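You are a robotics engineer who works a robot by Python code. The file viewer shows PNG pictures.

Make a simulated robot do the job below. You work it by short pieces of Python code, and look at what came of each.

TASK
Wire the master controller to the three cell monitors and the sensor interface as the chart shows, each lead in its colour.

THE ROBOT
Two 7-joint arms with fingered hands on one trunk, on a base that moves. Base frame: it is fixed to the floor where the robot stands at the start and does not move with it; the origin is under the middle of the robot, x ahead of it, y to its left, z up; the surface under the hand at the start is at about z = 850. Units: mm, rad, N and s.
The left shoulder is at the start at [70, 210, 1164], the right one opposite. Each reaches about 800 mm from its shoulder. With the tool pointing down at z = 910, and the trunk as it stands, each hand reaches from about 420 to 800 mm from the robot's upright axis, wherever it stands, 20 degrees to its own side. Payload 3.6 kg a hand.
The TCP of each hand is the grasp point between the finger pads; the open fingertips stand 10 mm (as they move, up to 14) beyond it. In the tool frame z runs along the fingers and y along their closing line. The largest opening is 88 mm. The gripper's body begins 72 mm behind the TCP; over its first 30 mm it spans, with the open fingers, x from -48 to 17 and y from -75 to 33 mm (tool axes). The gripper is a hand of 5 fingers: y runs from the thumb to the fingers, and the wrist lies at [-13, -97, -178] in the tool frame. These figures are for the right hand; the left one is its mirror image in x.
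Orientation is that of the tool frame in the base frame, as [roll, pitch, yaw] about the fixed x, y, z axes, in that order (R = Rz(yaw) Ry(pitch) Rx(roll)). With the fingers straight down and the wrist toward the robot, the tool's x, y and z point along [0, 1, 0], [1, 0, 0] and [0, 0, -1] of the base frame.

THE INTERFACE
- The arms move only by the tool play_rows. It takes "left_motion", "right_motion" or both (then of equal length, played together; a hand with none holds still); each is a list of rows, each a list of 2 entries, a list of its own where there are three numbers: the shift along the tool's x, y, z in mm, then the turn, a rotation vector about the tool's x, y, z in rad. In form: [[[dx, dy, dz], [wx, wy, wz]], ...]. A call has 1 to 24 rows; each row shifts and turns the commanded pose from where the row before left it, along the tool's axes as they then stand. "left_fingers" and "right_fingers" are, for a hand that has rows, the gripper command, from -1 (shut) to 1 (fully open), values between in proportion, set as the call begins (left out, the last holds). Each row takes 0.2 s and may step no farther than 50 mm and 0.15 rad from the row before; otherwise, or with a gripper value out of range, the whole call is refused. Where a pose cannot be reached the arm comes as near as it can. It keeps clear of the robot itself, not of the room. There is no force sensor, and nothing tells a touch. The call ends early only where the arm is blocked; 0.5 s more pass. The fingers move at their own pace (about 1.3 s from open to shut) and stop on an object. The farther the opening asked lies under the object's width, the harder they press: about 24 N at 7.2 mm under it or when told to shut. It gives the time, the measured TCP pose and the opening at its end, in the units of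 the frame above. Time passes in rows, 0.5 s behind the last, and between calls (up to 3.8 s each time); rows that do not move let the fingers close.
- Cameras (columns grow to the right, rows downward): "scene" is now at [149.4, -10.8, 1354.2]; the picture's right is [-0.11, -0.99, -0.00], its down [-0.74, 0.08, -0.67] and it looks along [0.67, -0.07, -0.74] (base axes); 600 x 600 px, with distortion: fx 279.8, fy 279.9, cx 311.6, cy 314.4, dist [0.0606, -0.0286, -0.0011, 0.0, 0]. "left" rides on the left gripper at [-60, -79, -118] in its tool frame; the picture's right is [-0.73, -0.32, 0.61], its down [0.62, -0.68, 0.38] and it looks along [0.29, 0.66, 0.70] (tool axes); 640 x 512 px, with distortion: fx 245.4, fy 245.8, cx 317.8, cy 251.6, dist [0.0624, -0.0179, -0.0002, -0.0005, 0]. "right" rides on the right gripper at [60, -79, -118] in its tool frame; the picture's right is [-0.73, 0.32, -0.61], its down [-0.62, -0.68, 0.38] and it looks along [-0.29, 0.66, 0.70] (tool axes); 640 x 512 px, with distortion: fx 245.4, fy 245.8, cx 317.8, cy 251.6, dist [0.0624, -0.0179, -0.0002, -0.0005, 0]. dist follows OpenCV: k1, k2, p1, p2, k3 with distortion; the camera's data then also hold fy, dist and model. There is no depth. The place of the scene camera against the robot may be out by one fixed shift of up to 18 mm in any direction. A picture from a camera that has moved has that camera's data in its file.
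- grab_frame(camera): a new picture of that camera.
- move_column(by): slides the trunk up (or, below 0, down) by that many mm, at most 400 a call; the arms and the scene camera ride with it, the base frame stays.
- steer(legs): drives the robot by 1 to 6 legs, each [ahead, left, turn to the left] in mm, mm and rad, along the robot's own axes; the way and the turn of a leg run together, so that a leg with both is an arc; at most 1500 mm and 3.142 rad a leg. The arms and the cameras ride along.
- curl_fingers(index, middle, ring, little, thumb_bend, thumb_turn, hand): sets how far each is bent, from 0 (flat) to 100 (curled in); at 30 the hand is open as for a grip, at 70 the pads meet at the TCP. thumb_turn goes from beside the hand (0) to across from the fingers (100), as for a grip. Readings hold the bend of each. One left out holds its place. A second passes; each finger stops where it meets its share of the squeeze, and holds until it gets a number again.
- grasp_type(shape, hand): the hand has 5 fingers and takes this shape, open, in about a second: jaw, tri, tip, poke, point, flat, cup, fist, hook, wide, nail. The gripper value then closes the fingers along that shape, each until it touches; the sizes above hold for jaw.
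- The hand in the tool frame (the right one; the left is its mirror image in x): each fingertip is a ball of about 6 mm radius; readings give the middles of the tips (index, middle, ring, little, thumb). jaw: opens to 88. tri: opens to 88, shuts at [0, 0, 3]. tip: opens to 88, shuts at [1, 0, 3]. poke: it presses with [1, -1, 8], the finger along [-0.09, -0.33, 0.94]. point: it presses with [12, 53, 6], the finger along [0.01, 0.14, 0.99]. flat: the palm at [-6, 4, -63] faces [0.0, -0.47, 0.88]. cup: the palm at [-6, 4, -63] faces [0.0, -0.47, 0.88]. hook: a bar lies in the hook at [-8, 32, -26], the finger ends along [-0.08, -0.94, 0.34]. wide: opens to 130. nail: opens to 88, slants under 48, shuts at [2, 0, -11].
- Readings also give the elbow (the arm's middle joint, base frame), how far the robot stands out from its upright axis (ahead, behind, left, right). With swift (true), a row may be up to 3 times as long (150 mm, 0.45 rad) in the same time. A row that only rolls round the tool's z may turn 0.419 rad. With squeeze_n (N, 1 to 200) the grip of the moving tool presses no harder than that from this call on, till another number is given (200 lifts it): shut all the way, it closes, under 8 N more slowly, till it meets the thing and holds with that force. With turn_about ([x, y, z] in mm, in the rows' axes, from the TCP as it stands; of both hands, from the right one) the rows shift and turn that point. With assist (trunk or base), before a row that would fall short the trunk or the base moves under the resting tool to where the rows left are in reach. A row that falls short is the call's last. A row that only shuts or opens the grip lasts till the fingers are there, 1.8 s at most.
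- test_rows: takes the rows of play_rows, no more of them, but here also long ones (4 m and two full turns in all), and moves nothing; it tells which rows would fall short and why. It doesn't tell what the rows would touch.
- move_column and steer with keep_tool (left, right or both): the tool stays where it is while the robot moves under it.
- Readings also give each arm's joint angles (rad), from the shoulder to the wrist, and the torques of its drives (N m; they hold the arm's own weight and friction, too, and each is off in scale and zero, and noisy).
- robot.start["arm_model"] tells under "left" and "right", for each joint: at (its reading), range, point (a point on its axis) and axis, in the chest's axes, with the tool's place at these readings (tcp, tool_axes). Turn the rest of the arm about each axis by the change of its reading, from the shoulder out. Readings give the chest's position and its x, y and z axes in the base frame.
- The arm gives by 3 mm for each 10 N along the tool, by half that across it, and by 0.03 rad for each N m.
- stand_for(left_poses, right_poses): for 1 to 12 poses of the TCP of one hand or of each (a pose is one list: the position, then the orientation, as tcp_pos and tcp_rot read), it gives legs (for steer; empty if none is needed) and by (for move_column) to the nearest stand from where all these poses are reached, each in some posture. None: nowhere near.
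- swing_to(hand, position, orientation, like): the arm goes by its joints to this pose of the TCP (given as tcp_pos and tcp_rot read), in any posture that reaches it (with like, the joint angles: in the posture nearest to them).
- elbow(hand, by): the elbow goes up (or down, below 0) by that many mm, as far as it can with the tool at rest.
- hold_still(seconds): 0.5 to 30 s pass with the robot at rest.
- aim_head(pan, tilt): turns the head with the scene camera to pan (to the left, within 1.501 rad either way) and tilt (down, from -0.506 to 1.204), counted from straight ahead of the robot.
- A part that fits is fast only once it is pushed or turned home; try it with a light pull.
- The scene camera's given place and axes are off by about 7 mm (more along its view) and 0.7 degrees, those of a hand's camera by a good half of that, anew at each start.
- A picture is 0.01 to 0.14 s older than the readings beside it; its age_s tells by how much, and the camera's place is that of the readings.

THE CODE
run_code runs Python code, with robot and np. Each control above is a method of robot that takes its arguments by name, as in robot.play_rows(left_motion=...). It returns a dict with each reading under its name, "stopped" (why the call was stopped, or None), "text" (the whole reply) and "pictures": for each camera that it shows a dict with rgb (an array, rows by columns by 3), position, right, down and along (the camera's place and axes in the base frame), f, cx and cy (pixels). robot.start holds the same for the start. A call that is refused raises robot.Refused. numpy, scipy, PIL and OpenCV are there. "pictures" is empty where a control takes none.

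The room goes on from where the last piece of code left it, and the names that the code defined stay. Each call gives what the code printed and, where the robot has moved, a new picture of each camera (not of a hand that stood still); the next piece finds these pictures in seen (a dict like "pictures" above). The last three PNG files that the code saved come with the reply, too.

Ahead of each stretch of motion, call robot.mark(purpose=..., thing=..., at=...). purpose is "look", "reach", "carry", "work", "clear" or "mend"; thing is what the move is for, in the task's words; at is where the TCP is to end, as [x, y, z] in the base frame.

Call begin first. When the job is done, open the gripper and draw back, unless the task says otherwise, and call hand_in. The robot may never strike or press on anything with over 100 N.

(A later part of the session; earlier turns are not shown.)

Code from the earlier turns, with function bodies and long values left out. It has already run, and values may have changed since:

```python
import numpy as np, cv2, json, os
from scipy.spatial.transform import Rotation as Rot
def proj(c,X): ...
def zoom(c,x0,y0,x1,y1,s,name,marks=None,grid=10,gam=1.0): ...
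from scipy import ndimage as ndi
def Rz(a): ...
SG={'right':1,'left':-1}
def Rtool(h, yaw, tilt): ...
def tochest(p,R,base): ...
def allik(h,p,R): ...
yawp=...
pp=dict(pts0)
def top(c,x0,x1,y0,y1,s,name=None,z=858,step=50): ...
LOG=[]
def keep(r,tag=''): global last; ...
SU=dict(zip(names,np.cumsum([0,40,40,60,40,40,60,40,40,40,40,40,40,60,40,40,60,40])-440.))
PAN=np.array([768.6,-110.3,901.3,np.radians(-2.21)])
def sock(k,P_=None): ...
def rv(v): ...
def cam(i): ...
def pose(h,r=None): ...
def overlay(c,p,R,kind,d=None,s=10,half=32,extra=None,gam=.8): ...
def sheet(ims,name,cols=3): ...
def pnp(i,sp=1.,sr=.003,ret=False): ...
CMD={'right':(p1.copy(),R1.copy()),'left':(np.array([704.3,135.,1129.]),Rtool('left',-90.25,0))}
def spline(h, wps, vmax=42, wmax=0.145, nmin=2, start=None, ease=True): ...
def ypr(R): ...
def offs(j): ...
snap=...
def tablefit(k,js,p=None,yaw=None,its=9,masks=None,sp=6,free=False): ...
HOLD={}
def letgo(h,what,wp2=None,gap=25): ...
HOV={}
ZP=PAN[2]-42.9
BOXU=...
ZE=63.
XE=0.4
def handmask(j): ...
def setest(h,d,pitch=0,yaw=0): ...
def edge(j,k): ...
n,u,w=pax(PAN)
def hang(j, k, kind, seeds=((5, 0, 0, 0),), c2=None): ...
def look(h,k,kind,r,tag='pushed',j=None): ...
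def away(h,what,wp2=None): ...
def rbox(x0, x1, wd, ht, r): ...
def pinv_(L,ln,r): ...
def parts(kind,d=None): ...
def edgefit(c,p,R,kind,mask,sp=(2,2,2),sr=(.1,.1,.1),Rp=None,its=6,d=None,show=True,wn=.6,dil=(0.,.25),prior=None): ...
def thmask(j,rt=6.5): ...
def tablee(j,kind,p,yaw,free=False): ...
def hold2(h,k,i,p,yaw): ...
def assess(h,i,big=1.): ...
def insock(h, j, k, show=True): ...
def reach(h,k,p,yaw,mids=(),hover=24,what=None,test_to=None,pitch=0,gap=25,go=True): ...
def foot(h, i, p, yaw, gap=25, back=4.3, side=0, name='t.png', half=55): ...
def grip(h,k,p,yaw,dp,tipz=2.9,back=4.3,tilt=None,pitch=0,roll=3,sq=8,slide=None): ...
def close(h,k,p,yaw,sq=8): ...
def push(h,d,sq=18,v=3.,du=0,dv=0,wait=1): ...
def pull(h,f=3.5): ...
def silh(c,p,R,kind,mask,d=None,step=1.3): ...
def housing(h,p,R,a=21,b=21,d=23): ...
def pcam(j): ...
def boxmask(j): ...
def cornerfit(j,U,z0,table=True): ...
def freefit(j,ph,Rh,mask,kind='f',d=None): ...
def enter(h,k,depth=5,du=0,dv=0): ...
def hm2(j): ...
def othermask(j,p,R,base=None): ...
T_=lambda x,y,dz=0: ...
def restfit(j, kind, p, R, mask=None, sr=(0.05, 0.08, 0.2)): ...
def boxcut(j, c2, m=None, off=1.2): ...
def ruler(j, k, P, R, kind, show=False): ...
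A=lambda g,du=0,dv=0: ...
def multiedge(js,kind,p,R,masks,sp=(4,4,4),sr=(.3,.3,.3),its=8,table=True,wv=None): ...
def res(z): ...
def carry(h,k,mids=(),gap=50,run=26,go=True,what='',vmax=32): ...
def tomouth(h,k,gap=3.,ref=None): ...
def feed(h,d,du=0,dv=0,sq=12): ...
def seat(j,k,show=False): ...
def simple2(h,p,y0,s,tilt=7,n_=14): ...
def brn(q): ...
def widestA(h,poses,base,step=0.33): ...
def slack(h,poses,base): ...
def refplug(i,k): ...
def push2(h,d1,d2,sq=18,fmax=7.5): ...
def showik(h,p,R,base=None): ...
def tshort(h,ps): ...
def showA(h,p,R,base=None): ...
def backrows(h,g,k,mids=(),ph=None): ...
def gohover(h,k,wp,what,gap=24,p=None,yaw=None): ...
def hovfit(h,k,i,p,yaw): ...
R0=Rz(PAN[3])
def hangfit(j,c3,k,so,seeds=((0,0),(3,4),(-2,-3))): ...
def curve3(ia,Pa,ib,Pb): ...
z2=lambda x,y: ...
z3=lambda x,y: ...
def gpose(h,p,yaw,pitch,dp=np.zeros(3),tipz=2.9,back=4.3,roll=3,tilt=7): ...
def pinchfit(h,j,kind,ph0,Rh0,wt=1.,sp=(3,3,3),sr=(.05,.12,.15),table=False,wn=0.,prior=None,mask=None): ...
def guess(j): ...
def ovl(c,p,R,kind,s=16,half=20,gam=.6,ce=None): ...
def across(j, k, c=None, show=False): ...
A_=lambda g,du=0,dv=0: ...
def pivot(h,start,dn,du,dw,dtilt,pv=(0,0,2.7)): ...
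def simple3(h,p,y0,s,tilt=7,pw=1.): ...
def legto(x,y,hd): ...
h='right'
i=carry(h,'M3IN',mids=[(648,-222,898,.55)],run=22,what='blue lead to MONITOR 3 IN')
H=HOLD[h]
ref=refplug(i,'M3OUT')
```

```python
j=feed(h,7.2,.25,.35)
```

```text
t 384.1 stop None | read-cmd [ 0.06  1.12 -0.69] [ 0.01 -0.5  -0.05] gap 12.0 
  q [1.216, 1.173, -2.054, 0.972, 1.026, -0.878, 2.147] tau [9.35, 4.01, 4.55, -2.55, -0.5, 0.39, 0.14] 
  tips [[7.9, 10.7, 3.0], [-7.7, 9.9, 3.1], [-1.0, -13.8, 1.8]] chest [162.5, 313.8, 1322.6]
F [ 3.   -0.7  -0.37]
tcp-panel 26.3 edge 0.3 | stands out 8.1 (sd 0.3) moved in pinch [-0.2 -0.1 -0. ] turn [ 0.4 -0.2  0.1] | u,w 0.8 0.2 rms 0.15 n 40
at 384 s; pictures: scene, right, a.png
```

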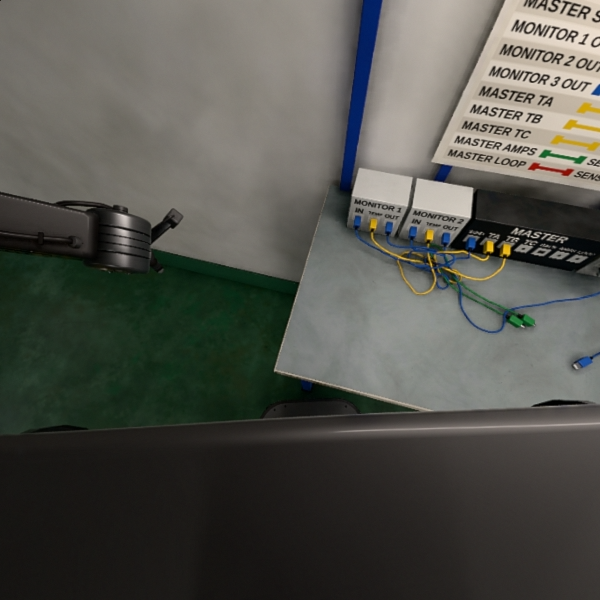

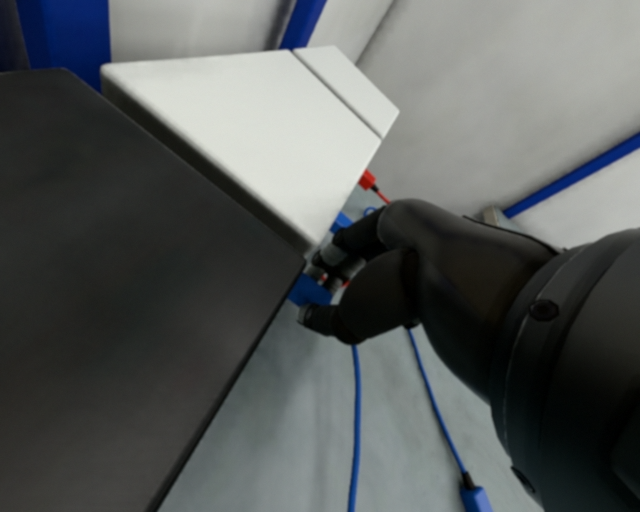

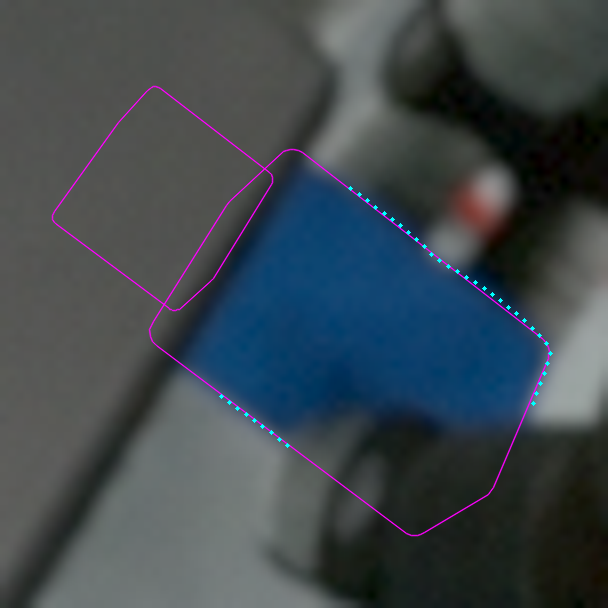

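```python
F,j=push(h,16)
c2,d_=edge(j,'M3IN');sheet([overlay(c2,sock('M3IN')-n*14,R0,'f',s=7,half=45,gam=.6)],'a.png')
if 9<F[0]<20:
    F=pull(h,3.5)
```

```text
t 386.7 stop None | read-cmd [-6.23  0.48 -0.79] [-0.07 -0.04 -0.23] gap 9.9 
  q [1.189, 1.112, -2.033, 0.853, 1.094, -0.866, 2.068] tau [16.62, 1.49, 7.29, -3.16, -1.44, 2.79, 0.71] 
  tips [[6.6, 10.3, 2.9], [-8.8, 10.2, 3.0], [-5.1, -13.0, 1.8]] chest [157.1, 314.7, 1322.0]
F [16.7  -5.77  1.39] tcp-panel 16.1, would stand out -2.3 without slip; tips flexed 3.1
t 388.2 stop None | read-cmd [ 0.78  2.11 -1.29] [ 0.06 -0.26  0.13] gap 9.8 
  q [1.204, 1.154, -2.037, 0.937, 1.042, -0.874, 2.122] tau [7.42, 7.5, 2.7, -2.64, -0.38, -0.65, 0.13] 
  tips [[7.9, 10.4, 2.8], [-6.1, 8.9, 2.9], [3.9, -12.9, 2.1]] chest [163.3, 314.3, 1321.8]
pull F [-2.32 -1.02 -0.03]
at 388 s; pictures: scene, right, a.png
```

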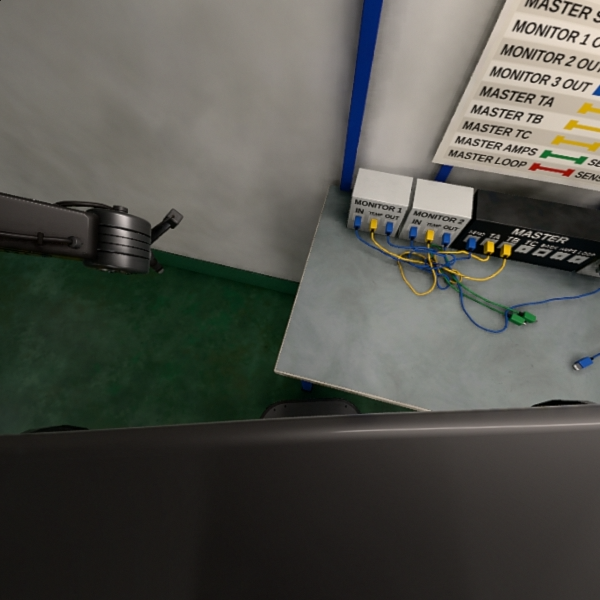

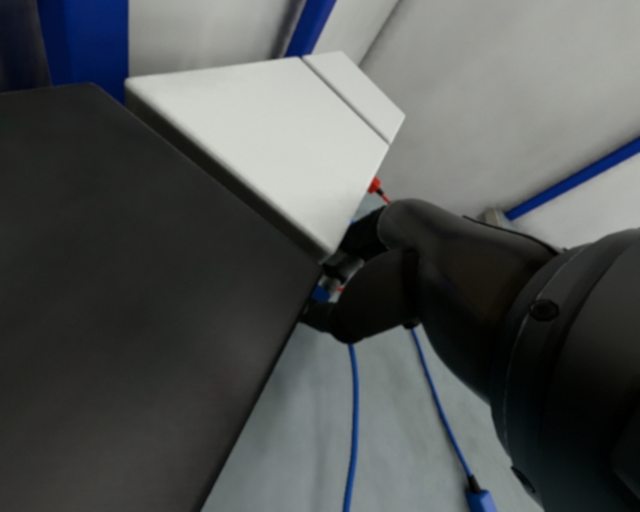

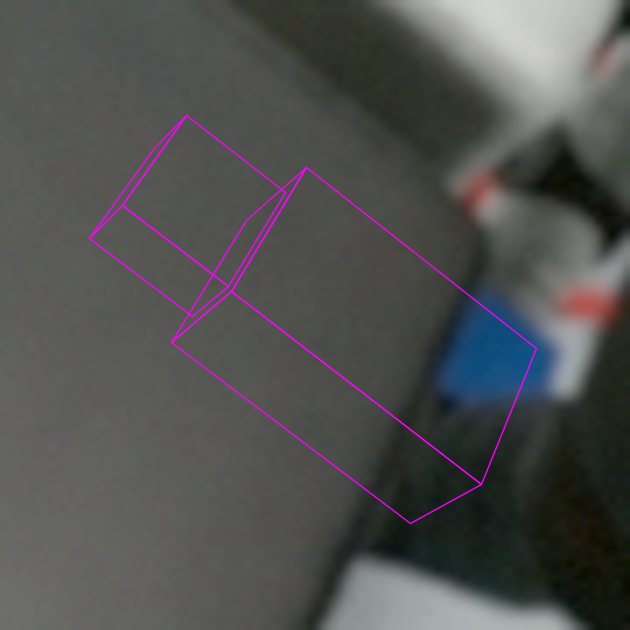

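```python
jp=j;j=snap(h,'pulled M3IN',free=False)
def edgew(j,u0,u1):
    e=LOG[j];c=cam(j);G=cv2.GaussianBlur(c['rgb'].astype(np.float32).mean(2),(0,0),.7);hm=handmask(j)
    E=PAN[:3]+np.outer(np.arange(u0,u1,1.5),u)+w*ZE+n*XE;ds=np.arange(-6,6.01,.1);ok=np.ones(len(E),bool)
    for d in (-4,0,4):
        q=proj(c,E-n*d);ok&=(q[:,0]>3)&(q[:,0]<636)&(q[:,1]>3)&(q[:,1]<508);qi=np.clip(q,0,[639,511]).astype(int);ok&=hm[qi[:,1],qi[:,0]]>0
    E=E[ok];pr=np.array([ndi.map_coordinates(G,proj(c,E-n*d)[:,::-1].T,order=1) for d in ds]);gr=np.abs(np.gradient(pr,axis=0));sc=(gr/(gr.max(0)+.3)).mean(1);return round(ds[sc.argmax()],1),len(E)
print(BOXU,SU['M3IN'])
for jj in (jp-2,jp-1,jp,j): print(LOG[jj]['tag'],'edge %.1f'%edge(jj,'M3IN')[1],'white',edgew(jj,SU['M3IN']-15,SU['M3IN']+160),'black',edgew(jj,SU['M3IN']-130,SU['M3IN']-40),'read tcp-panel %.1f'%((sock('M3IN')-np.array(LOG[jj]['r']['right_tcp_pos']))@n))
ims=[]
for jj in (jp,j):
    c2=cam(jj);c2['position']=c2['position']+n*edgew(jj,SU['M3IN']-15,SU['M3IN']+160)[0]
    P,R,I=edgefit(c2,sock('M3IN')-n*15,R0,'f',boxcut(jj,c2,thmask(jj),1.5),sp=(3,1.,.1),sr=(.01,)*3,wn=0,dil=(.3,.1),its=8);print((P-sock('M3IN'))@np.array([n,u,w]).T,I['n'],I['rms']);ims.append(I['im'])
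sheet(ims,'a.png')
```

```text
[(np.float64(-466.0), np.float64(-334.0)), (np.float64(-326.0), np.float64(-194.0)), (np.float64(-186.0), np.float64(106.0)), (np.float64(114.0), np.float64(246.0)), (np.float64(254.0), np.float64(346.0))] 140.0
mouth M3IN edge 0.8 white (np.float64(0.8), 117) black (np.float64(0.8), 40) read tcp-panel 34.1
entered M3IN edge 0.3 white (np.float64(0.3), 106) black (np.float64(0.3), 31) read tcp-panel 25.4
pushed M3IN edge 0.1 white (np.float64(0.1), 86) black (np.float64(-0.0), 26) read tcp-panel 15.7
pulled M3IN edge 0.8 white (np.float64(0.8), 97) black (np.float64(0.8), 25) read tcp-panel 20.0
[-16.68   1.77   0.01] 13 0.15618494360486887
[-13.53  -1.71  -0.01] 15 0.22133733818091472
at 388 s; pictures: a.png
```

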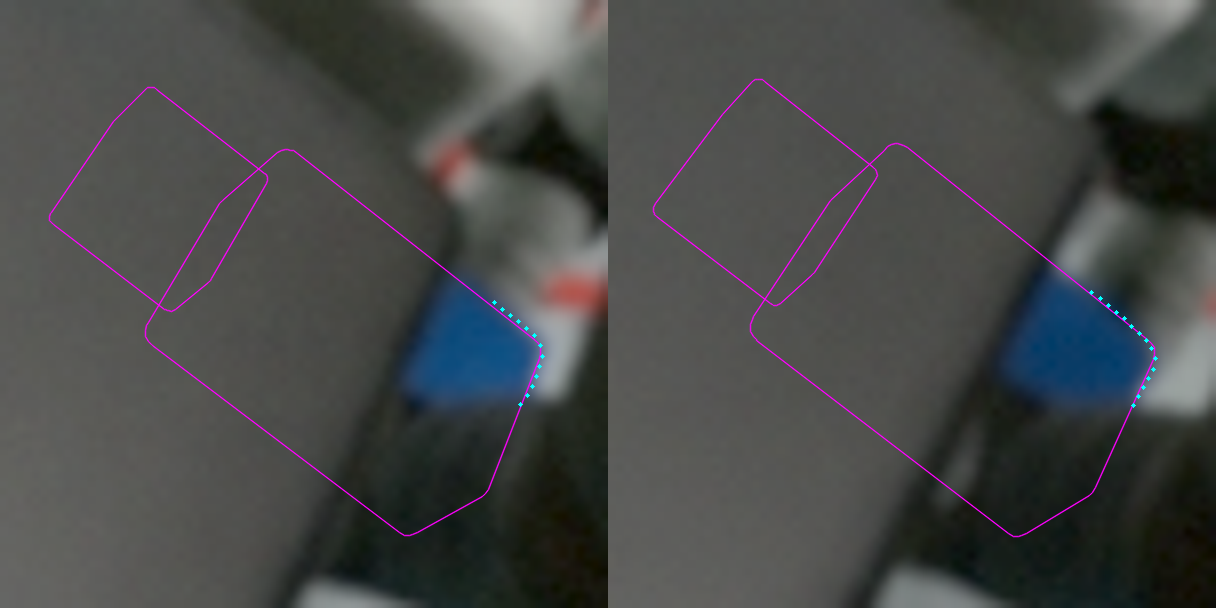

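```python
i=letgo(h,'blue lead at MONITOR 3 IN',wp2=[(np.array([665.,-245,948]),Rtool(h,32,7))],gap=22)
for k in ('M3IN','M3OUT','SLOOP'):
    r_=seat(i,k,True)
    if r_: print(k,round(r_[0],2),r_[2],'%.2f'%r_[1]['rms'])
    if k=='M3IN': sheet([r_[1]['im']],'a.png')
print(len(LOG[i]['det']),len(LOG[i]['lm']),offs(i)[0]);ib=i
```

```text
M3IN -0.16 [-1.92 -0.08 -0.59] 0.25
M3OUT -0.67 [-0.13 -0.11  0.54] 0.20
4 14 [ 0.46  0.88 -0.28]
at 391 s; pictures: scene, right, a.png
```

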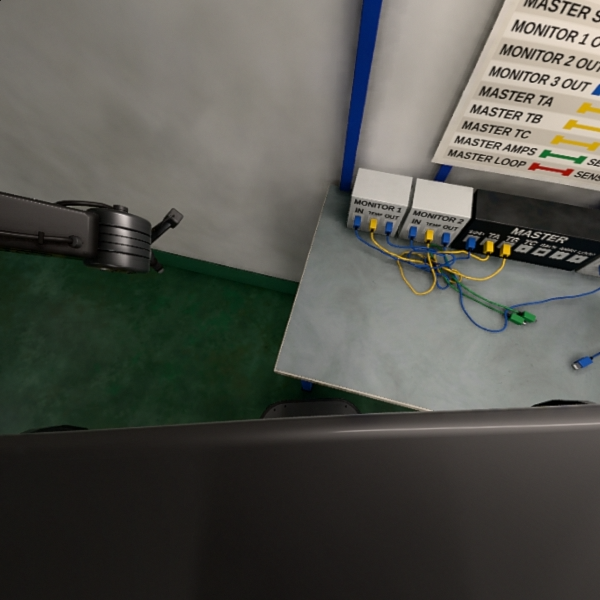

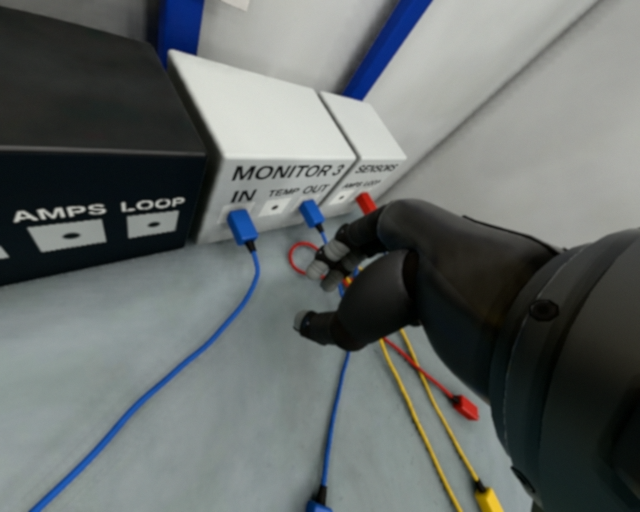

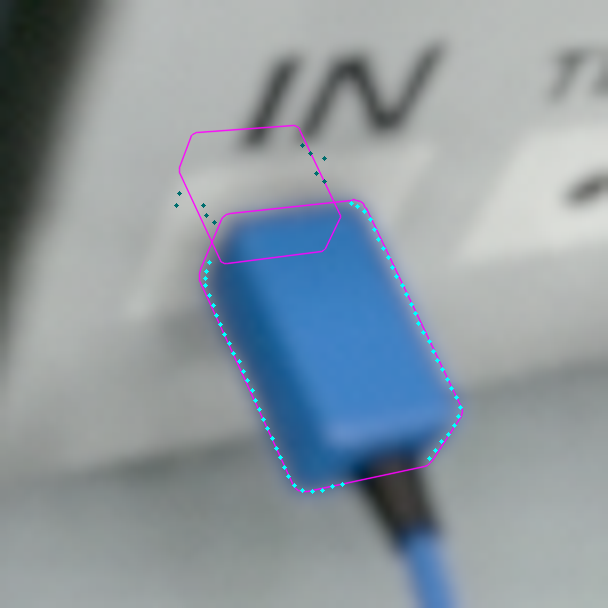

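```python
s=snap('scene','after M3IN');a=top(pcam(s),470,800,-260,240,3.4,'t.png')
j21=[a for a,e_ in enumerate(LOG) if e_['tag'] in('hover b2','closed b2')]
zoom(LOG[j21[0]]['c'],0,0,380,210,5,'a.png',gam=.8,grid=20);
print([(a,e_['cam'],e_['tag']) for a,e_ in enumerate(LOG) if 25<a<60])
top(pcam(152),370,780,-500,-170,4,'b.png');
```

```text
[(26, 'left', 'observe'), (27, 'left', 'in11'), (28, 'right', 'in11'), (29, 'left', 'in19'), (30, 'right', 'in19'), (31, 'left', 'in21'), (32, 'left', 'pull'), (33, 'scene', 'before r1'), (34, 'right', 'hover r1'), (35, 'right', 'closed r1'), (36, 'right', 'so SLOOP'), (37, 'scene', 'so SLOOP'), (38, 'right', 'enter'), (39, 'scene', 'SLOOP'), (40, 'right', 'clear SLOOP'), (41, 'scene', 'SLOOP out'), (42, 'right', 'regrip'), (43, 'scene', 'regrip'), (44, 'right', 'repress'), (45, 'scene', 'repress'), (46, 'right', 'repress2'), (47, 'scene', 'repress2'), (48, 'right', 'pull2'), (49, 'scene', 'pull2'), (50, 'right', 'pull3'), (51, 'scene', 'pull3'), (52, 'right', 'clear SLOOP'), (53, 'left', 'hover b1'), (54, 'left', 'closed b1'), (55, 'left', 'so M2OUT'), (56, 'left', 'enter'), (57, 'left', 'clear M2OUT'), (58, 'scene', 'after M2OUT'), (59, 'left', 'regrip')]
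at 391 s; pictures: t.png, a.png, b.png
```

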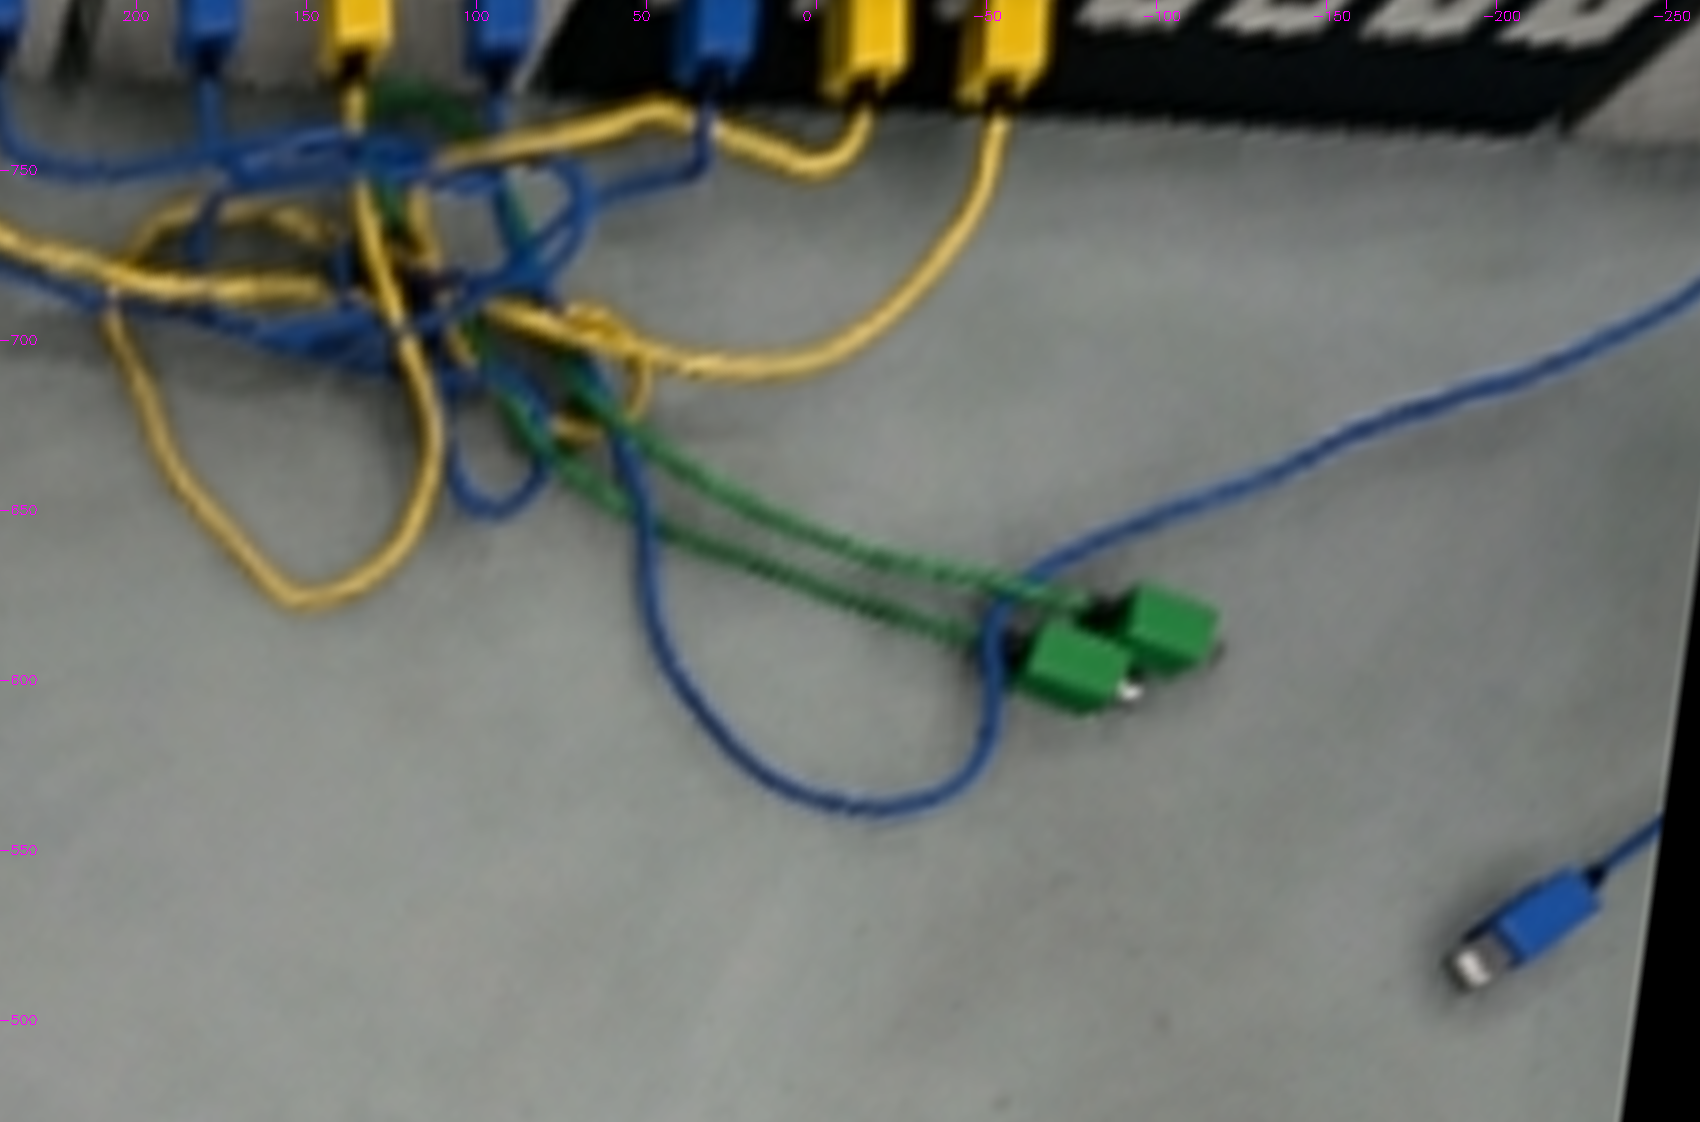

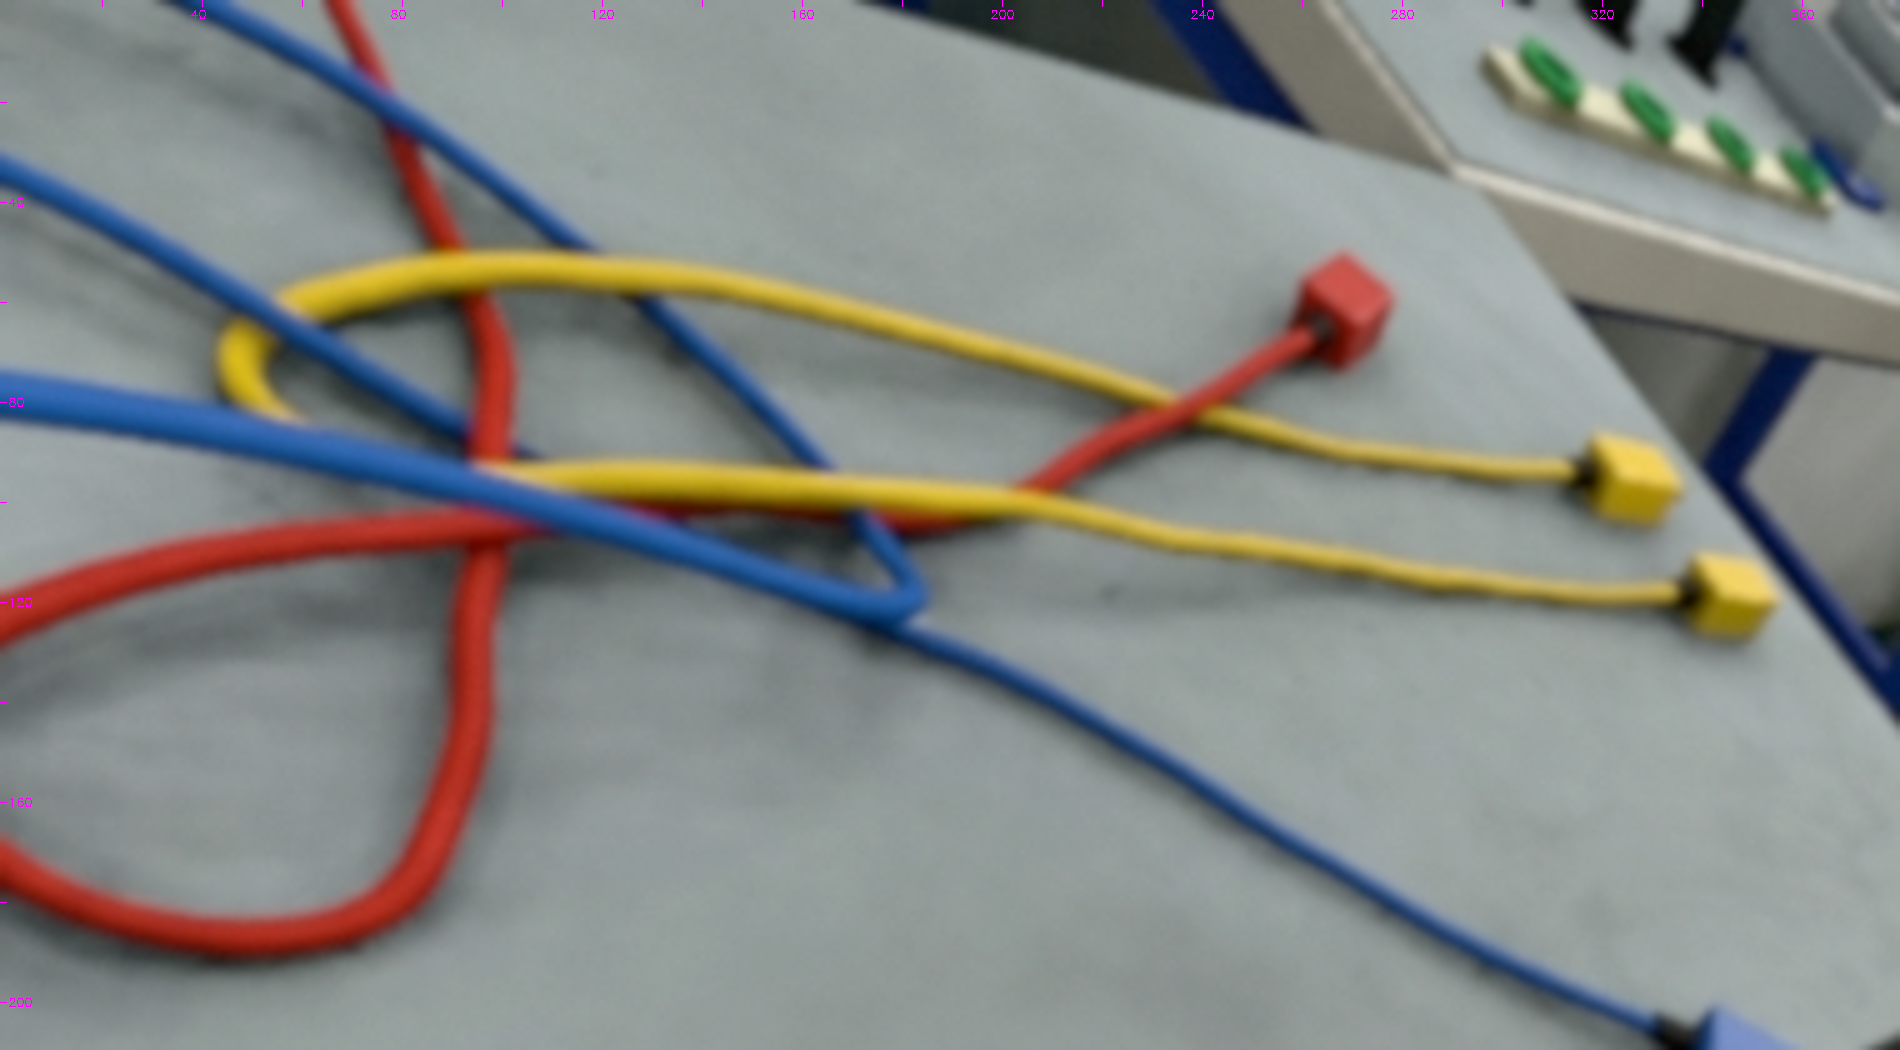

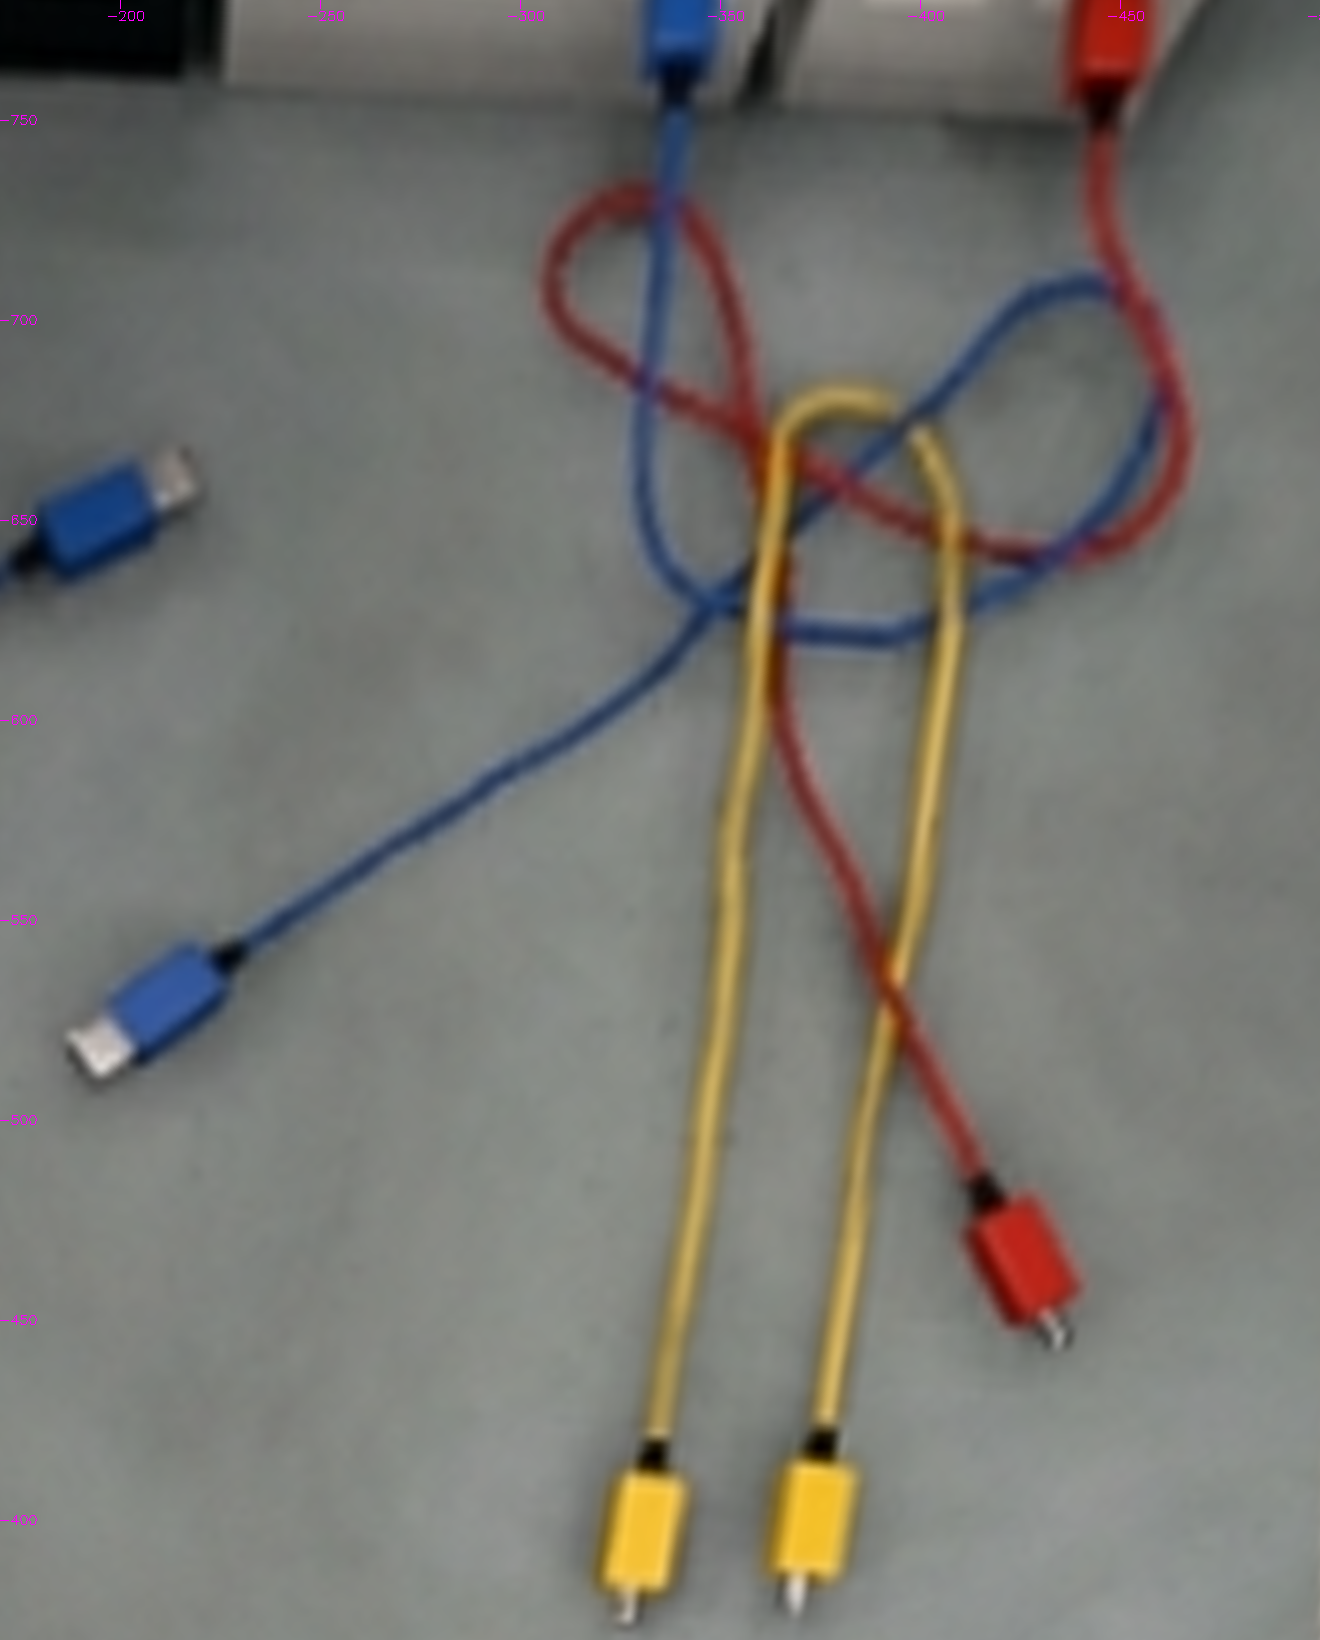

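```python
for k,p_,yw in (('g2',(603,-76),-110),('g1',(614,-104),-108),('b5',(531,-211),125)):
    pw2,Rw2,V=tablefit(k,(s,),p=np.r_[p_,ZP],yaw=yw);print(k,pw2,ypr(Rw2));pp[k]=pw2;yawp[k]=ypr(Rw2)[0]
def widestAB(h,poses,base,step=0.45):
    prev=None;hist=[]
    for a,(p,R) in enumerate(poses):
        r=allik(h,*tochest(p,R,base))
        if r is None or r[3]<10: return -9,''
        Q,E,mg,rs=r;s_=mg.min(1);ok=(s_>-0.1)&(-SG[h]*E[:,1]>190)&(Q[:,2]<0)&(Q[:,1]<1.9)
        if a>=len(poses)-2: ok&=Q[:,5]<0
        Q,E,s_=Q[ok],E[ok],s_[ok]
        if not len(Q): return -5,''
        if prev is None: val=s_;src=Q[:,5]<0
        else:
            D=np.abs(Q[:,None]-prev[0][None]).max(2);V=np.where(D<step,prev[1][None]-D*1e-3,-9);bp=V.argmax(1);val=np.minimum(s_,V.max(1));src=prev[2][bp]
        prev=(Q,val,src)
    i=prev[1].argmax();return prev[1][i],'A' if prev[2][i] else 'B'
jobs=[('g2',250,'AMPS'),('g2',-110,'AMPS'),('g1',252,'SAMPS'),('g1',-108,'SAMPS'),('r2',210,'LOOP'),('y5',168,'TC'),('y6',174,'M3T'),('b5',125,'BACK')]
print('                 ',' '.join('%s%+4d'%j_[:2] for j_ in jobs))
for hd in (0,-8):
  for bx in (125,145,165):
    for by in (40,80,120,160,200):
        row=[max((widestAB('right',simple3('right',pp[k],y0,s_,pw=pw_),(bx,by,np.radians(hd),1320)) for pw_ in (1,2.5))) for k,y0,s_ in jobs]
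        print('%3d %4d %4d     '%(hd,bx,by),' '.join('%5.2f%s'%v if v[0]>-.5 else '    - ' for v in row))
```

```text
g2 [603.82 -75.06 856.75] [-108.61   -0.      0.  ]
g1 [ 614.73 -101.31  856.75] [-106.59   -0.      0.  ]
b5 [ 530.04 -212.1   856.75] [126.35  -0.     0.  ]
                  g2+250 g2-110 g1+252 g1-108 r2+210 y5+168 y6+174 b5+125
  0  125   40          -      -      -      -      -      -   0.16A     - 
  0  125   80          -      -      -      -      -      -      -      - 
  0  125  120          -      -      -      -      -      -      -      - 
  0  125  160          -      -      -      -      -      -      -      - 
  0  125  200          -      -      -      -      -      -      -      - 
  0  145   40       0.05A     -   0.01A     -   0.07A     -   0.14B     - 
  0  145   80       0.07A     -   0.02A     -   0.09A     -   0.16B  0.05A
  0  145  120       0.07A     -      -      -      -      -   0.19B  0.08A
  0  145  160       0.06A     -      -      -      -   0.09B  0.22B  0.12A
  0  145  200       0.04A     -      -      -      -   0.12B     -   0.15A
  0  165   40      -0.02A     -   0.10A     -   0.01A     -   0.11B -0.09A
  0  165   80       0.01A     -   0.10A     -   0.05A     -   0.15A -0.01A
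  0  165  120       0.06A     -   0.08A     -   0.02A -0.00A  0.19B  0.02A
  0  165  160       0.10A     -      -      -      -   0.03B  0.22B  0.06A
  0  165  200       0.09A     -      -      -      -   0.06A  0.12B  0.11A
 -8  125   40          -      -      -      -      -      -      -      - 
 -8  125   80          -      -      -      -      -      -      -      - 
 -8  125  120          -      -      -      -      -      -      -      - 
 -8  125  160          -      -      -      -      -      -      -      - 
 -8  125  200          -      -      -      -      -      -      -      - 
 -8  145   40          -      -      -      -      -      -      -      - 
 -8  145   80          -      -      -      -      -      -      -      - 
 -8  145  120          -      -      -      -      -      -      -      - 
 -8  145  160          -      -      -      -      -      -      -      - 
 -8  145  200          -      -      -      -      -      -      -      - 
 -8  165   40          -      -      -      -      -      -   0.15A     - 
 -8  165   80          -      -      -      -   0.08A     -   0.16A     - 
 -8  165  120       0.02B     -      -      -      -      -   0.19A     - 
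 -8  165  160       0.01A     -      -      -      -      -      -   0.11A
 -8  165  200      -0.01A     -      -      -      -   0.10A     -   0.15A
at 391 s; pictures: none, as the robot has not moved
```

```python
lg=legto(153,195,0);print(lg)
robot.mark(purpose='reach',thing='blue lead, plug for MASTER BACK',at=[530,-212,860])
r=keep(robot.steer(legs=[lg],keep_tool='right'),'stand b5');print(r['stopped'],r['robot x, y, heading'],r['chest position'],r['right_tcp_pos'],r['right_joint angles'],r['clock'])
r=keep(robot.aim_head(pan=-.5,tilt=1.15),'head')
CMD['left']=pose('left')
i=snap('right','stand b5');s=snap('scene','stand b5');print(offs(i)[0],len(LOG[i]['lm']),pose('right')[0]-CMD['right'][0],len(LOG[s]['lm']),pnp(s,.5,.0012))
def resync(h,i,i0):
    dR=offs(i)[1];dR0=offs(i0)[1];CMD[h]=(CMD[h][0]+offs(i)[0]-offs(i0)[0],Rz(Rot.from_matrix(dR@dR0.T).as_rotvec()[2])@CMD[h][1])
resync(h,i,ib)
```

```text
[-18.105436932348336, -119.79464876816493, -0.252]
None [155.5, 191.1, -0.006] [159.1, 194.0, 1320.3] [662.7, -248.0, 948.8] [1.389, 1.183, -1.983, 1.703, 0.637, -1.059, 2.047] 394.3
[-3.04 -3.41 -0.36] 14 [-2.1 -3.2  0.6] 45 (array([-0.09,  0.31,  0.05, -0.05,  0.14,  0.3 ]), np.float64(0.08), 50)
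at 396 s; pictures: scene, right, left
```

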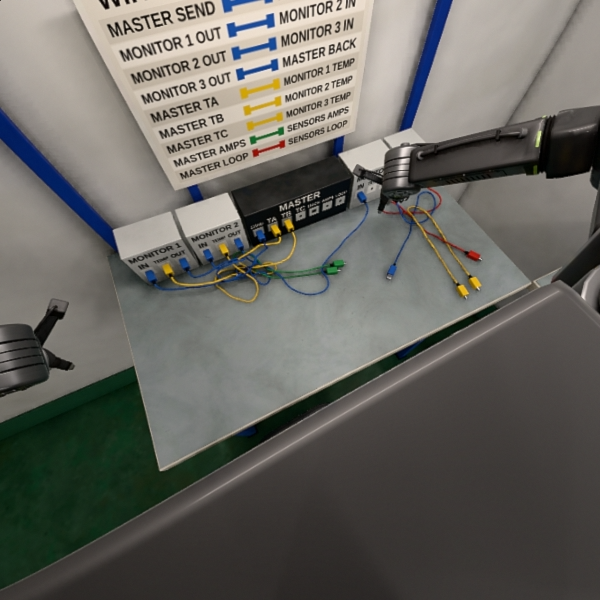

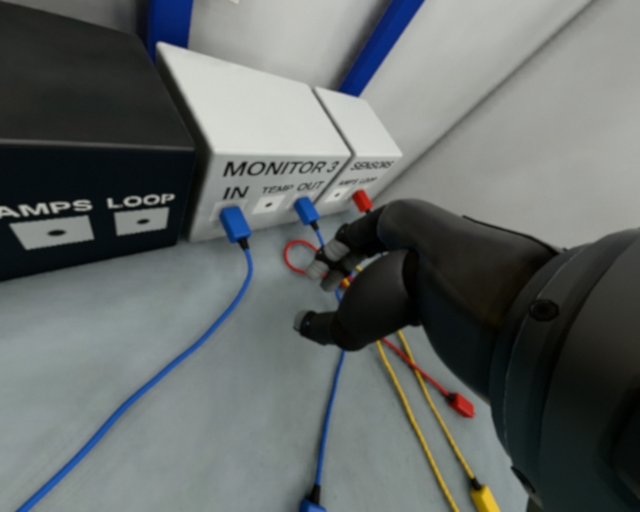

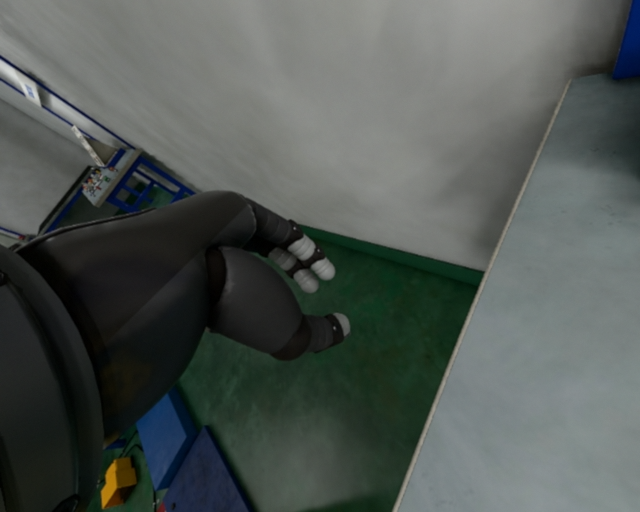

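```python
for k in ('b5','y5','y6','r2'):
    pw2,Rw2,V=tablefit(k,(s,),p=pp[k],yaw=yawp[k]);print(k,pw2,ypr(Rw2));pp[k]=pw2;yawp[k]=ypr(Rw2)[0]
def trip(h,k,sk,yw,mids,cm,leans=((0,7),(7,8),(12,7),(-8,7),(7,0),(0,15)),go=False):
    # mids: (x,y,z,yaw,lean share)
    g=gpose(h,pp[k],yw,0);hov=(g[0]+[0,0,24],Rtool(h,yw,7));res=[]
    for ro,ti in leans:
        wp=[(np.array(m[:3],float),Rtool(h,m[3],7+(ti-7)*m[4])@rv([np.radians(ro*m[4]),0,0])) for m in mids]+[hov]
        ps=spline(h,wp,vmax=42,wmax=.148);b,e2=backrows(h,g,sk,cm);st=2 if len(ps)+len(b)<37 else 3
        t1=tshort(h,(ps+[g])[:24]);t2=tshort(h,ps[st-1::st]+[hov,g]+b[st-1::st]+[b[-1]]+e2);print(ro,ti,len(ps),len(b),t1[27:110] or t1,'|',t2[27:130] or t2);res.append(wp)
    return res
W=trip(h,'b5','BACK',yawp['b5']-3,[(615,-238,930,68,.6),(565,-228,905,102,1)],[(560,-185,900,.3),(620,-135,908,.68)])
```

```text
b5 [ 530.14 -212.32  856.75] [126.94  -0.     0.  ]
y5 [ 396.92 -330.66  856.75] [170.97  -0.     0.  ]
y6 [ 400.19 -372.82  856.75] [171.04  -0.     0.  ]
r2 [ 465.16 -425.48  856.75] [-151.97   -0.      0.  ]
0 7 12 17 OK | OK
7 8 12 17 OK | OK
12 7 13 17 OK | OK
-8 7 13 17 OK | : row 10, 12, 13, 14, 15, 16, 17, 18, 19 (row 10: joint 7 at its end (1 is at the shoulder); short by 1
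7 0 13 17 OK | OK
0 15 12 17 OK | OK
at 396 s; pictures: scene
```

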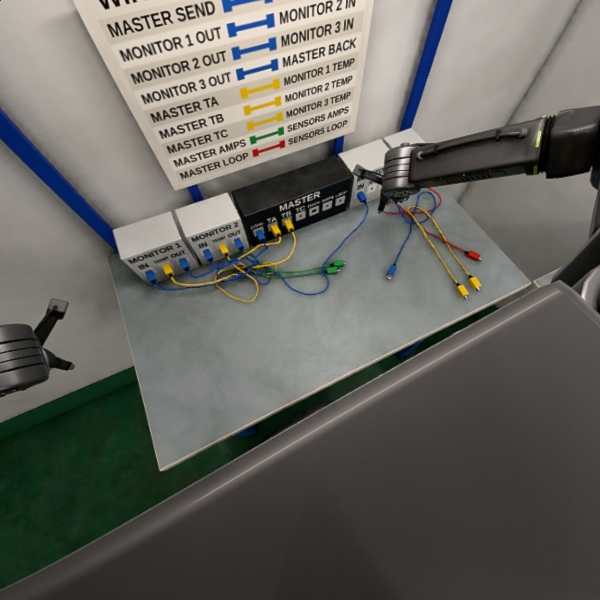

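```python
yw=130;W=trip(h,'b5','BACK',yw,[(615,-238,930,70,.6),(565,-228,905,106,1)],[(560,-185,900,.3),(620,-135,908,.68)],leans=((7,8),))
i=gohover(h,'b5',W[0],'blue lead, plug for MASTER BACK',gap=24)
```

```text
7 8 13 18 OK | OK
t 398.7 stop None | read-cmd [1.09 0.48 0.08] [-0.1   0.11  0.08] gap 25.4 
  q [1.058, 1.419, -1.892, 1.578, 2.567, -0.415, -1.41] tau [5.68, 6.61, 5.15, 0.32, 0.32, -0.1, 0.03] 
  tips [[7.2, 18.1, 2.8], [-7.5, 18.8, 3.0], [1.1, -19.4, 2.0]] chest [158.8, 193.6, 1320.3]
first [ 530.3  -211.35  856.75] [126.96  -0.     0.  ]
plug [ 530.12 -211.62  856.75] [127.26   0.     0.  ] rms 0.35 dil 0.23 arm offset [ 0.84  0.27 -0.35] 16
at 399 s; pictures: scene, right, a.png, t.png
```

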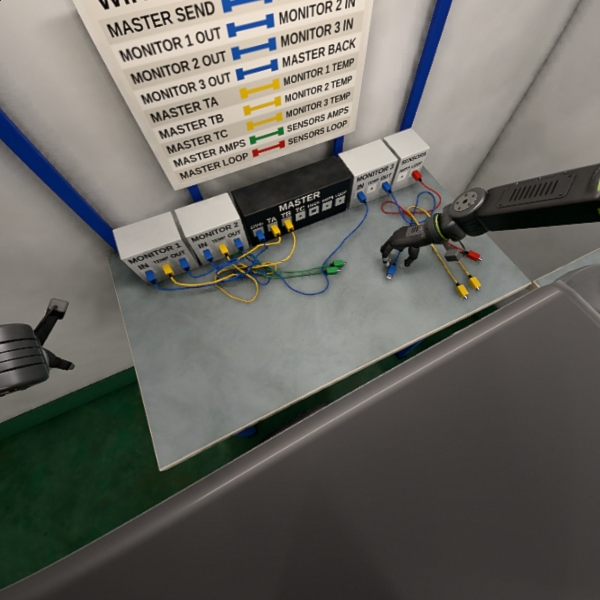

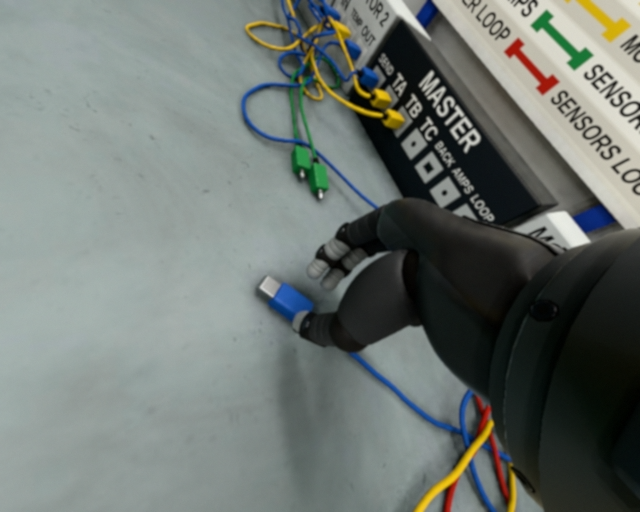

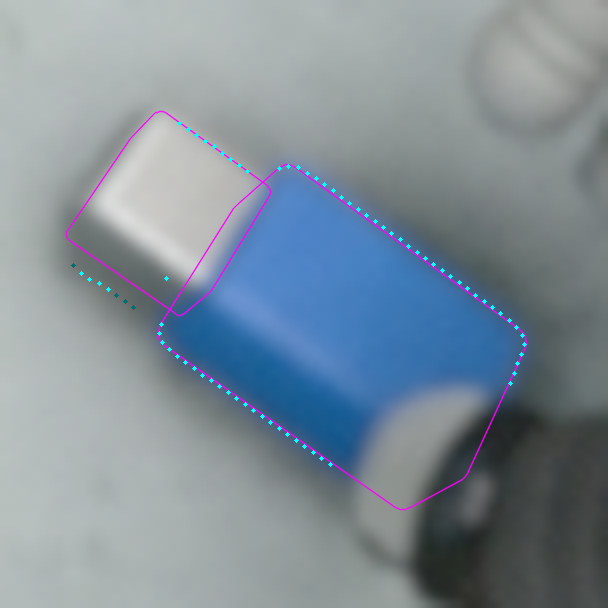

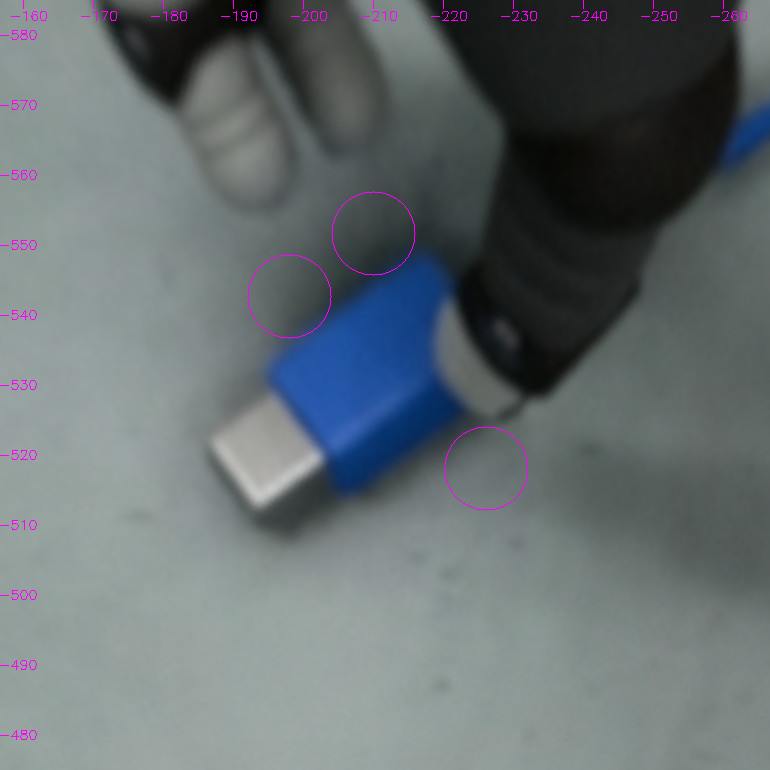

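```python
H=HOV[h];i=grip(h,'b5',H['p'],130.5,H['dp']+[0,0,.4],back=4.)
```

```text
F [-1.57 -0.66  0.18]
t 401.2 stop None | read-cmd [-0.09  1.2   0.73] [-0.04  0.03  0.03] gap 15.6 
  q [0.881, 1.372, -1.778, 1.496, 2.836, -0.419, -1.703] tau [5.53, 7.23, 4.47, 0.26, 0.23, -0.13, 0.08] 
  tips [[7.2, 11.1, 2.7], [-7.3, 9.6, 2.5], [0.8, -14.5, 1.7]] chest [158.3, 192.4, 1320.9]
  F [0.39 0.07 0.04]
closed: tool-cmd [0.17 0.33 0.46] in hand [ 3.49 -0.88  3.7 ] [-3.84 -7.17  2.47] rms 0.19 dil 0.27 tips in plug [[4.3, -11.6, 2.1], [-10.1, -11.2, 0.4], [-3.8, 13.5, 1.0]]
at 401 s; pictures: scene, right, a.png
```

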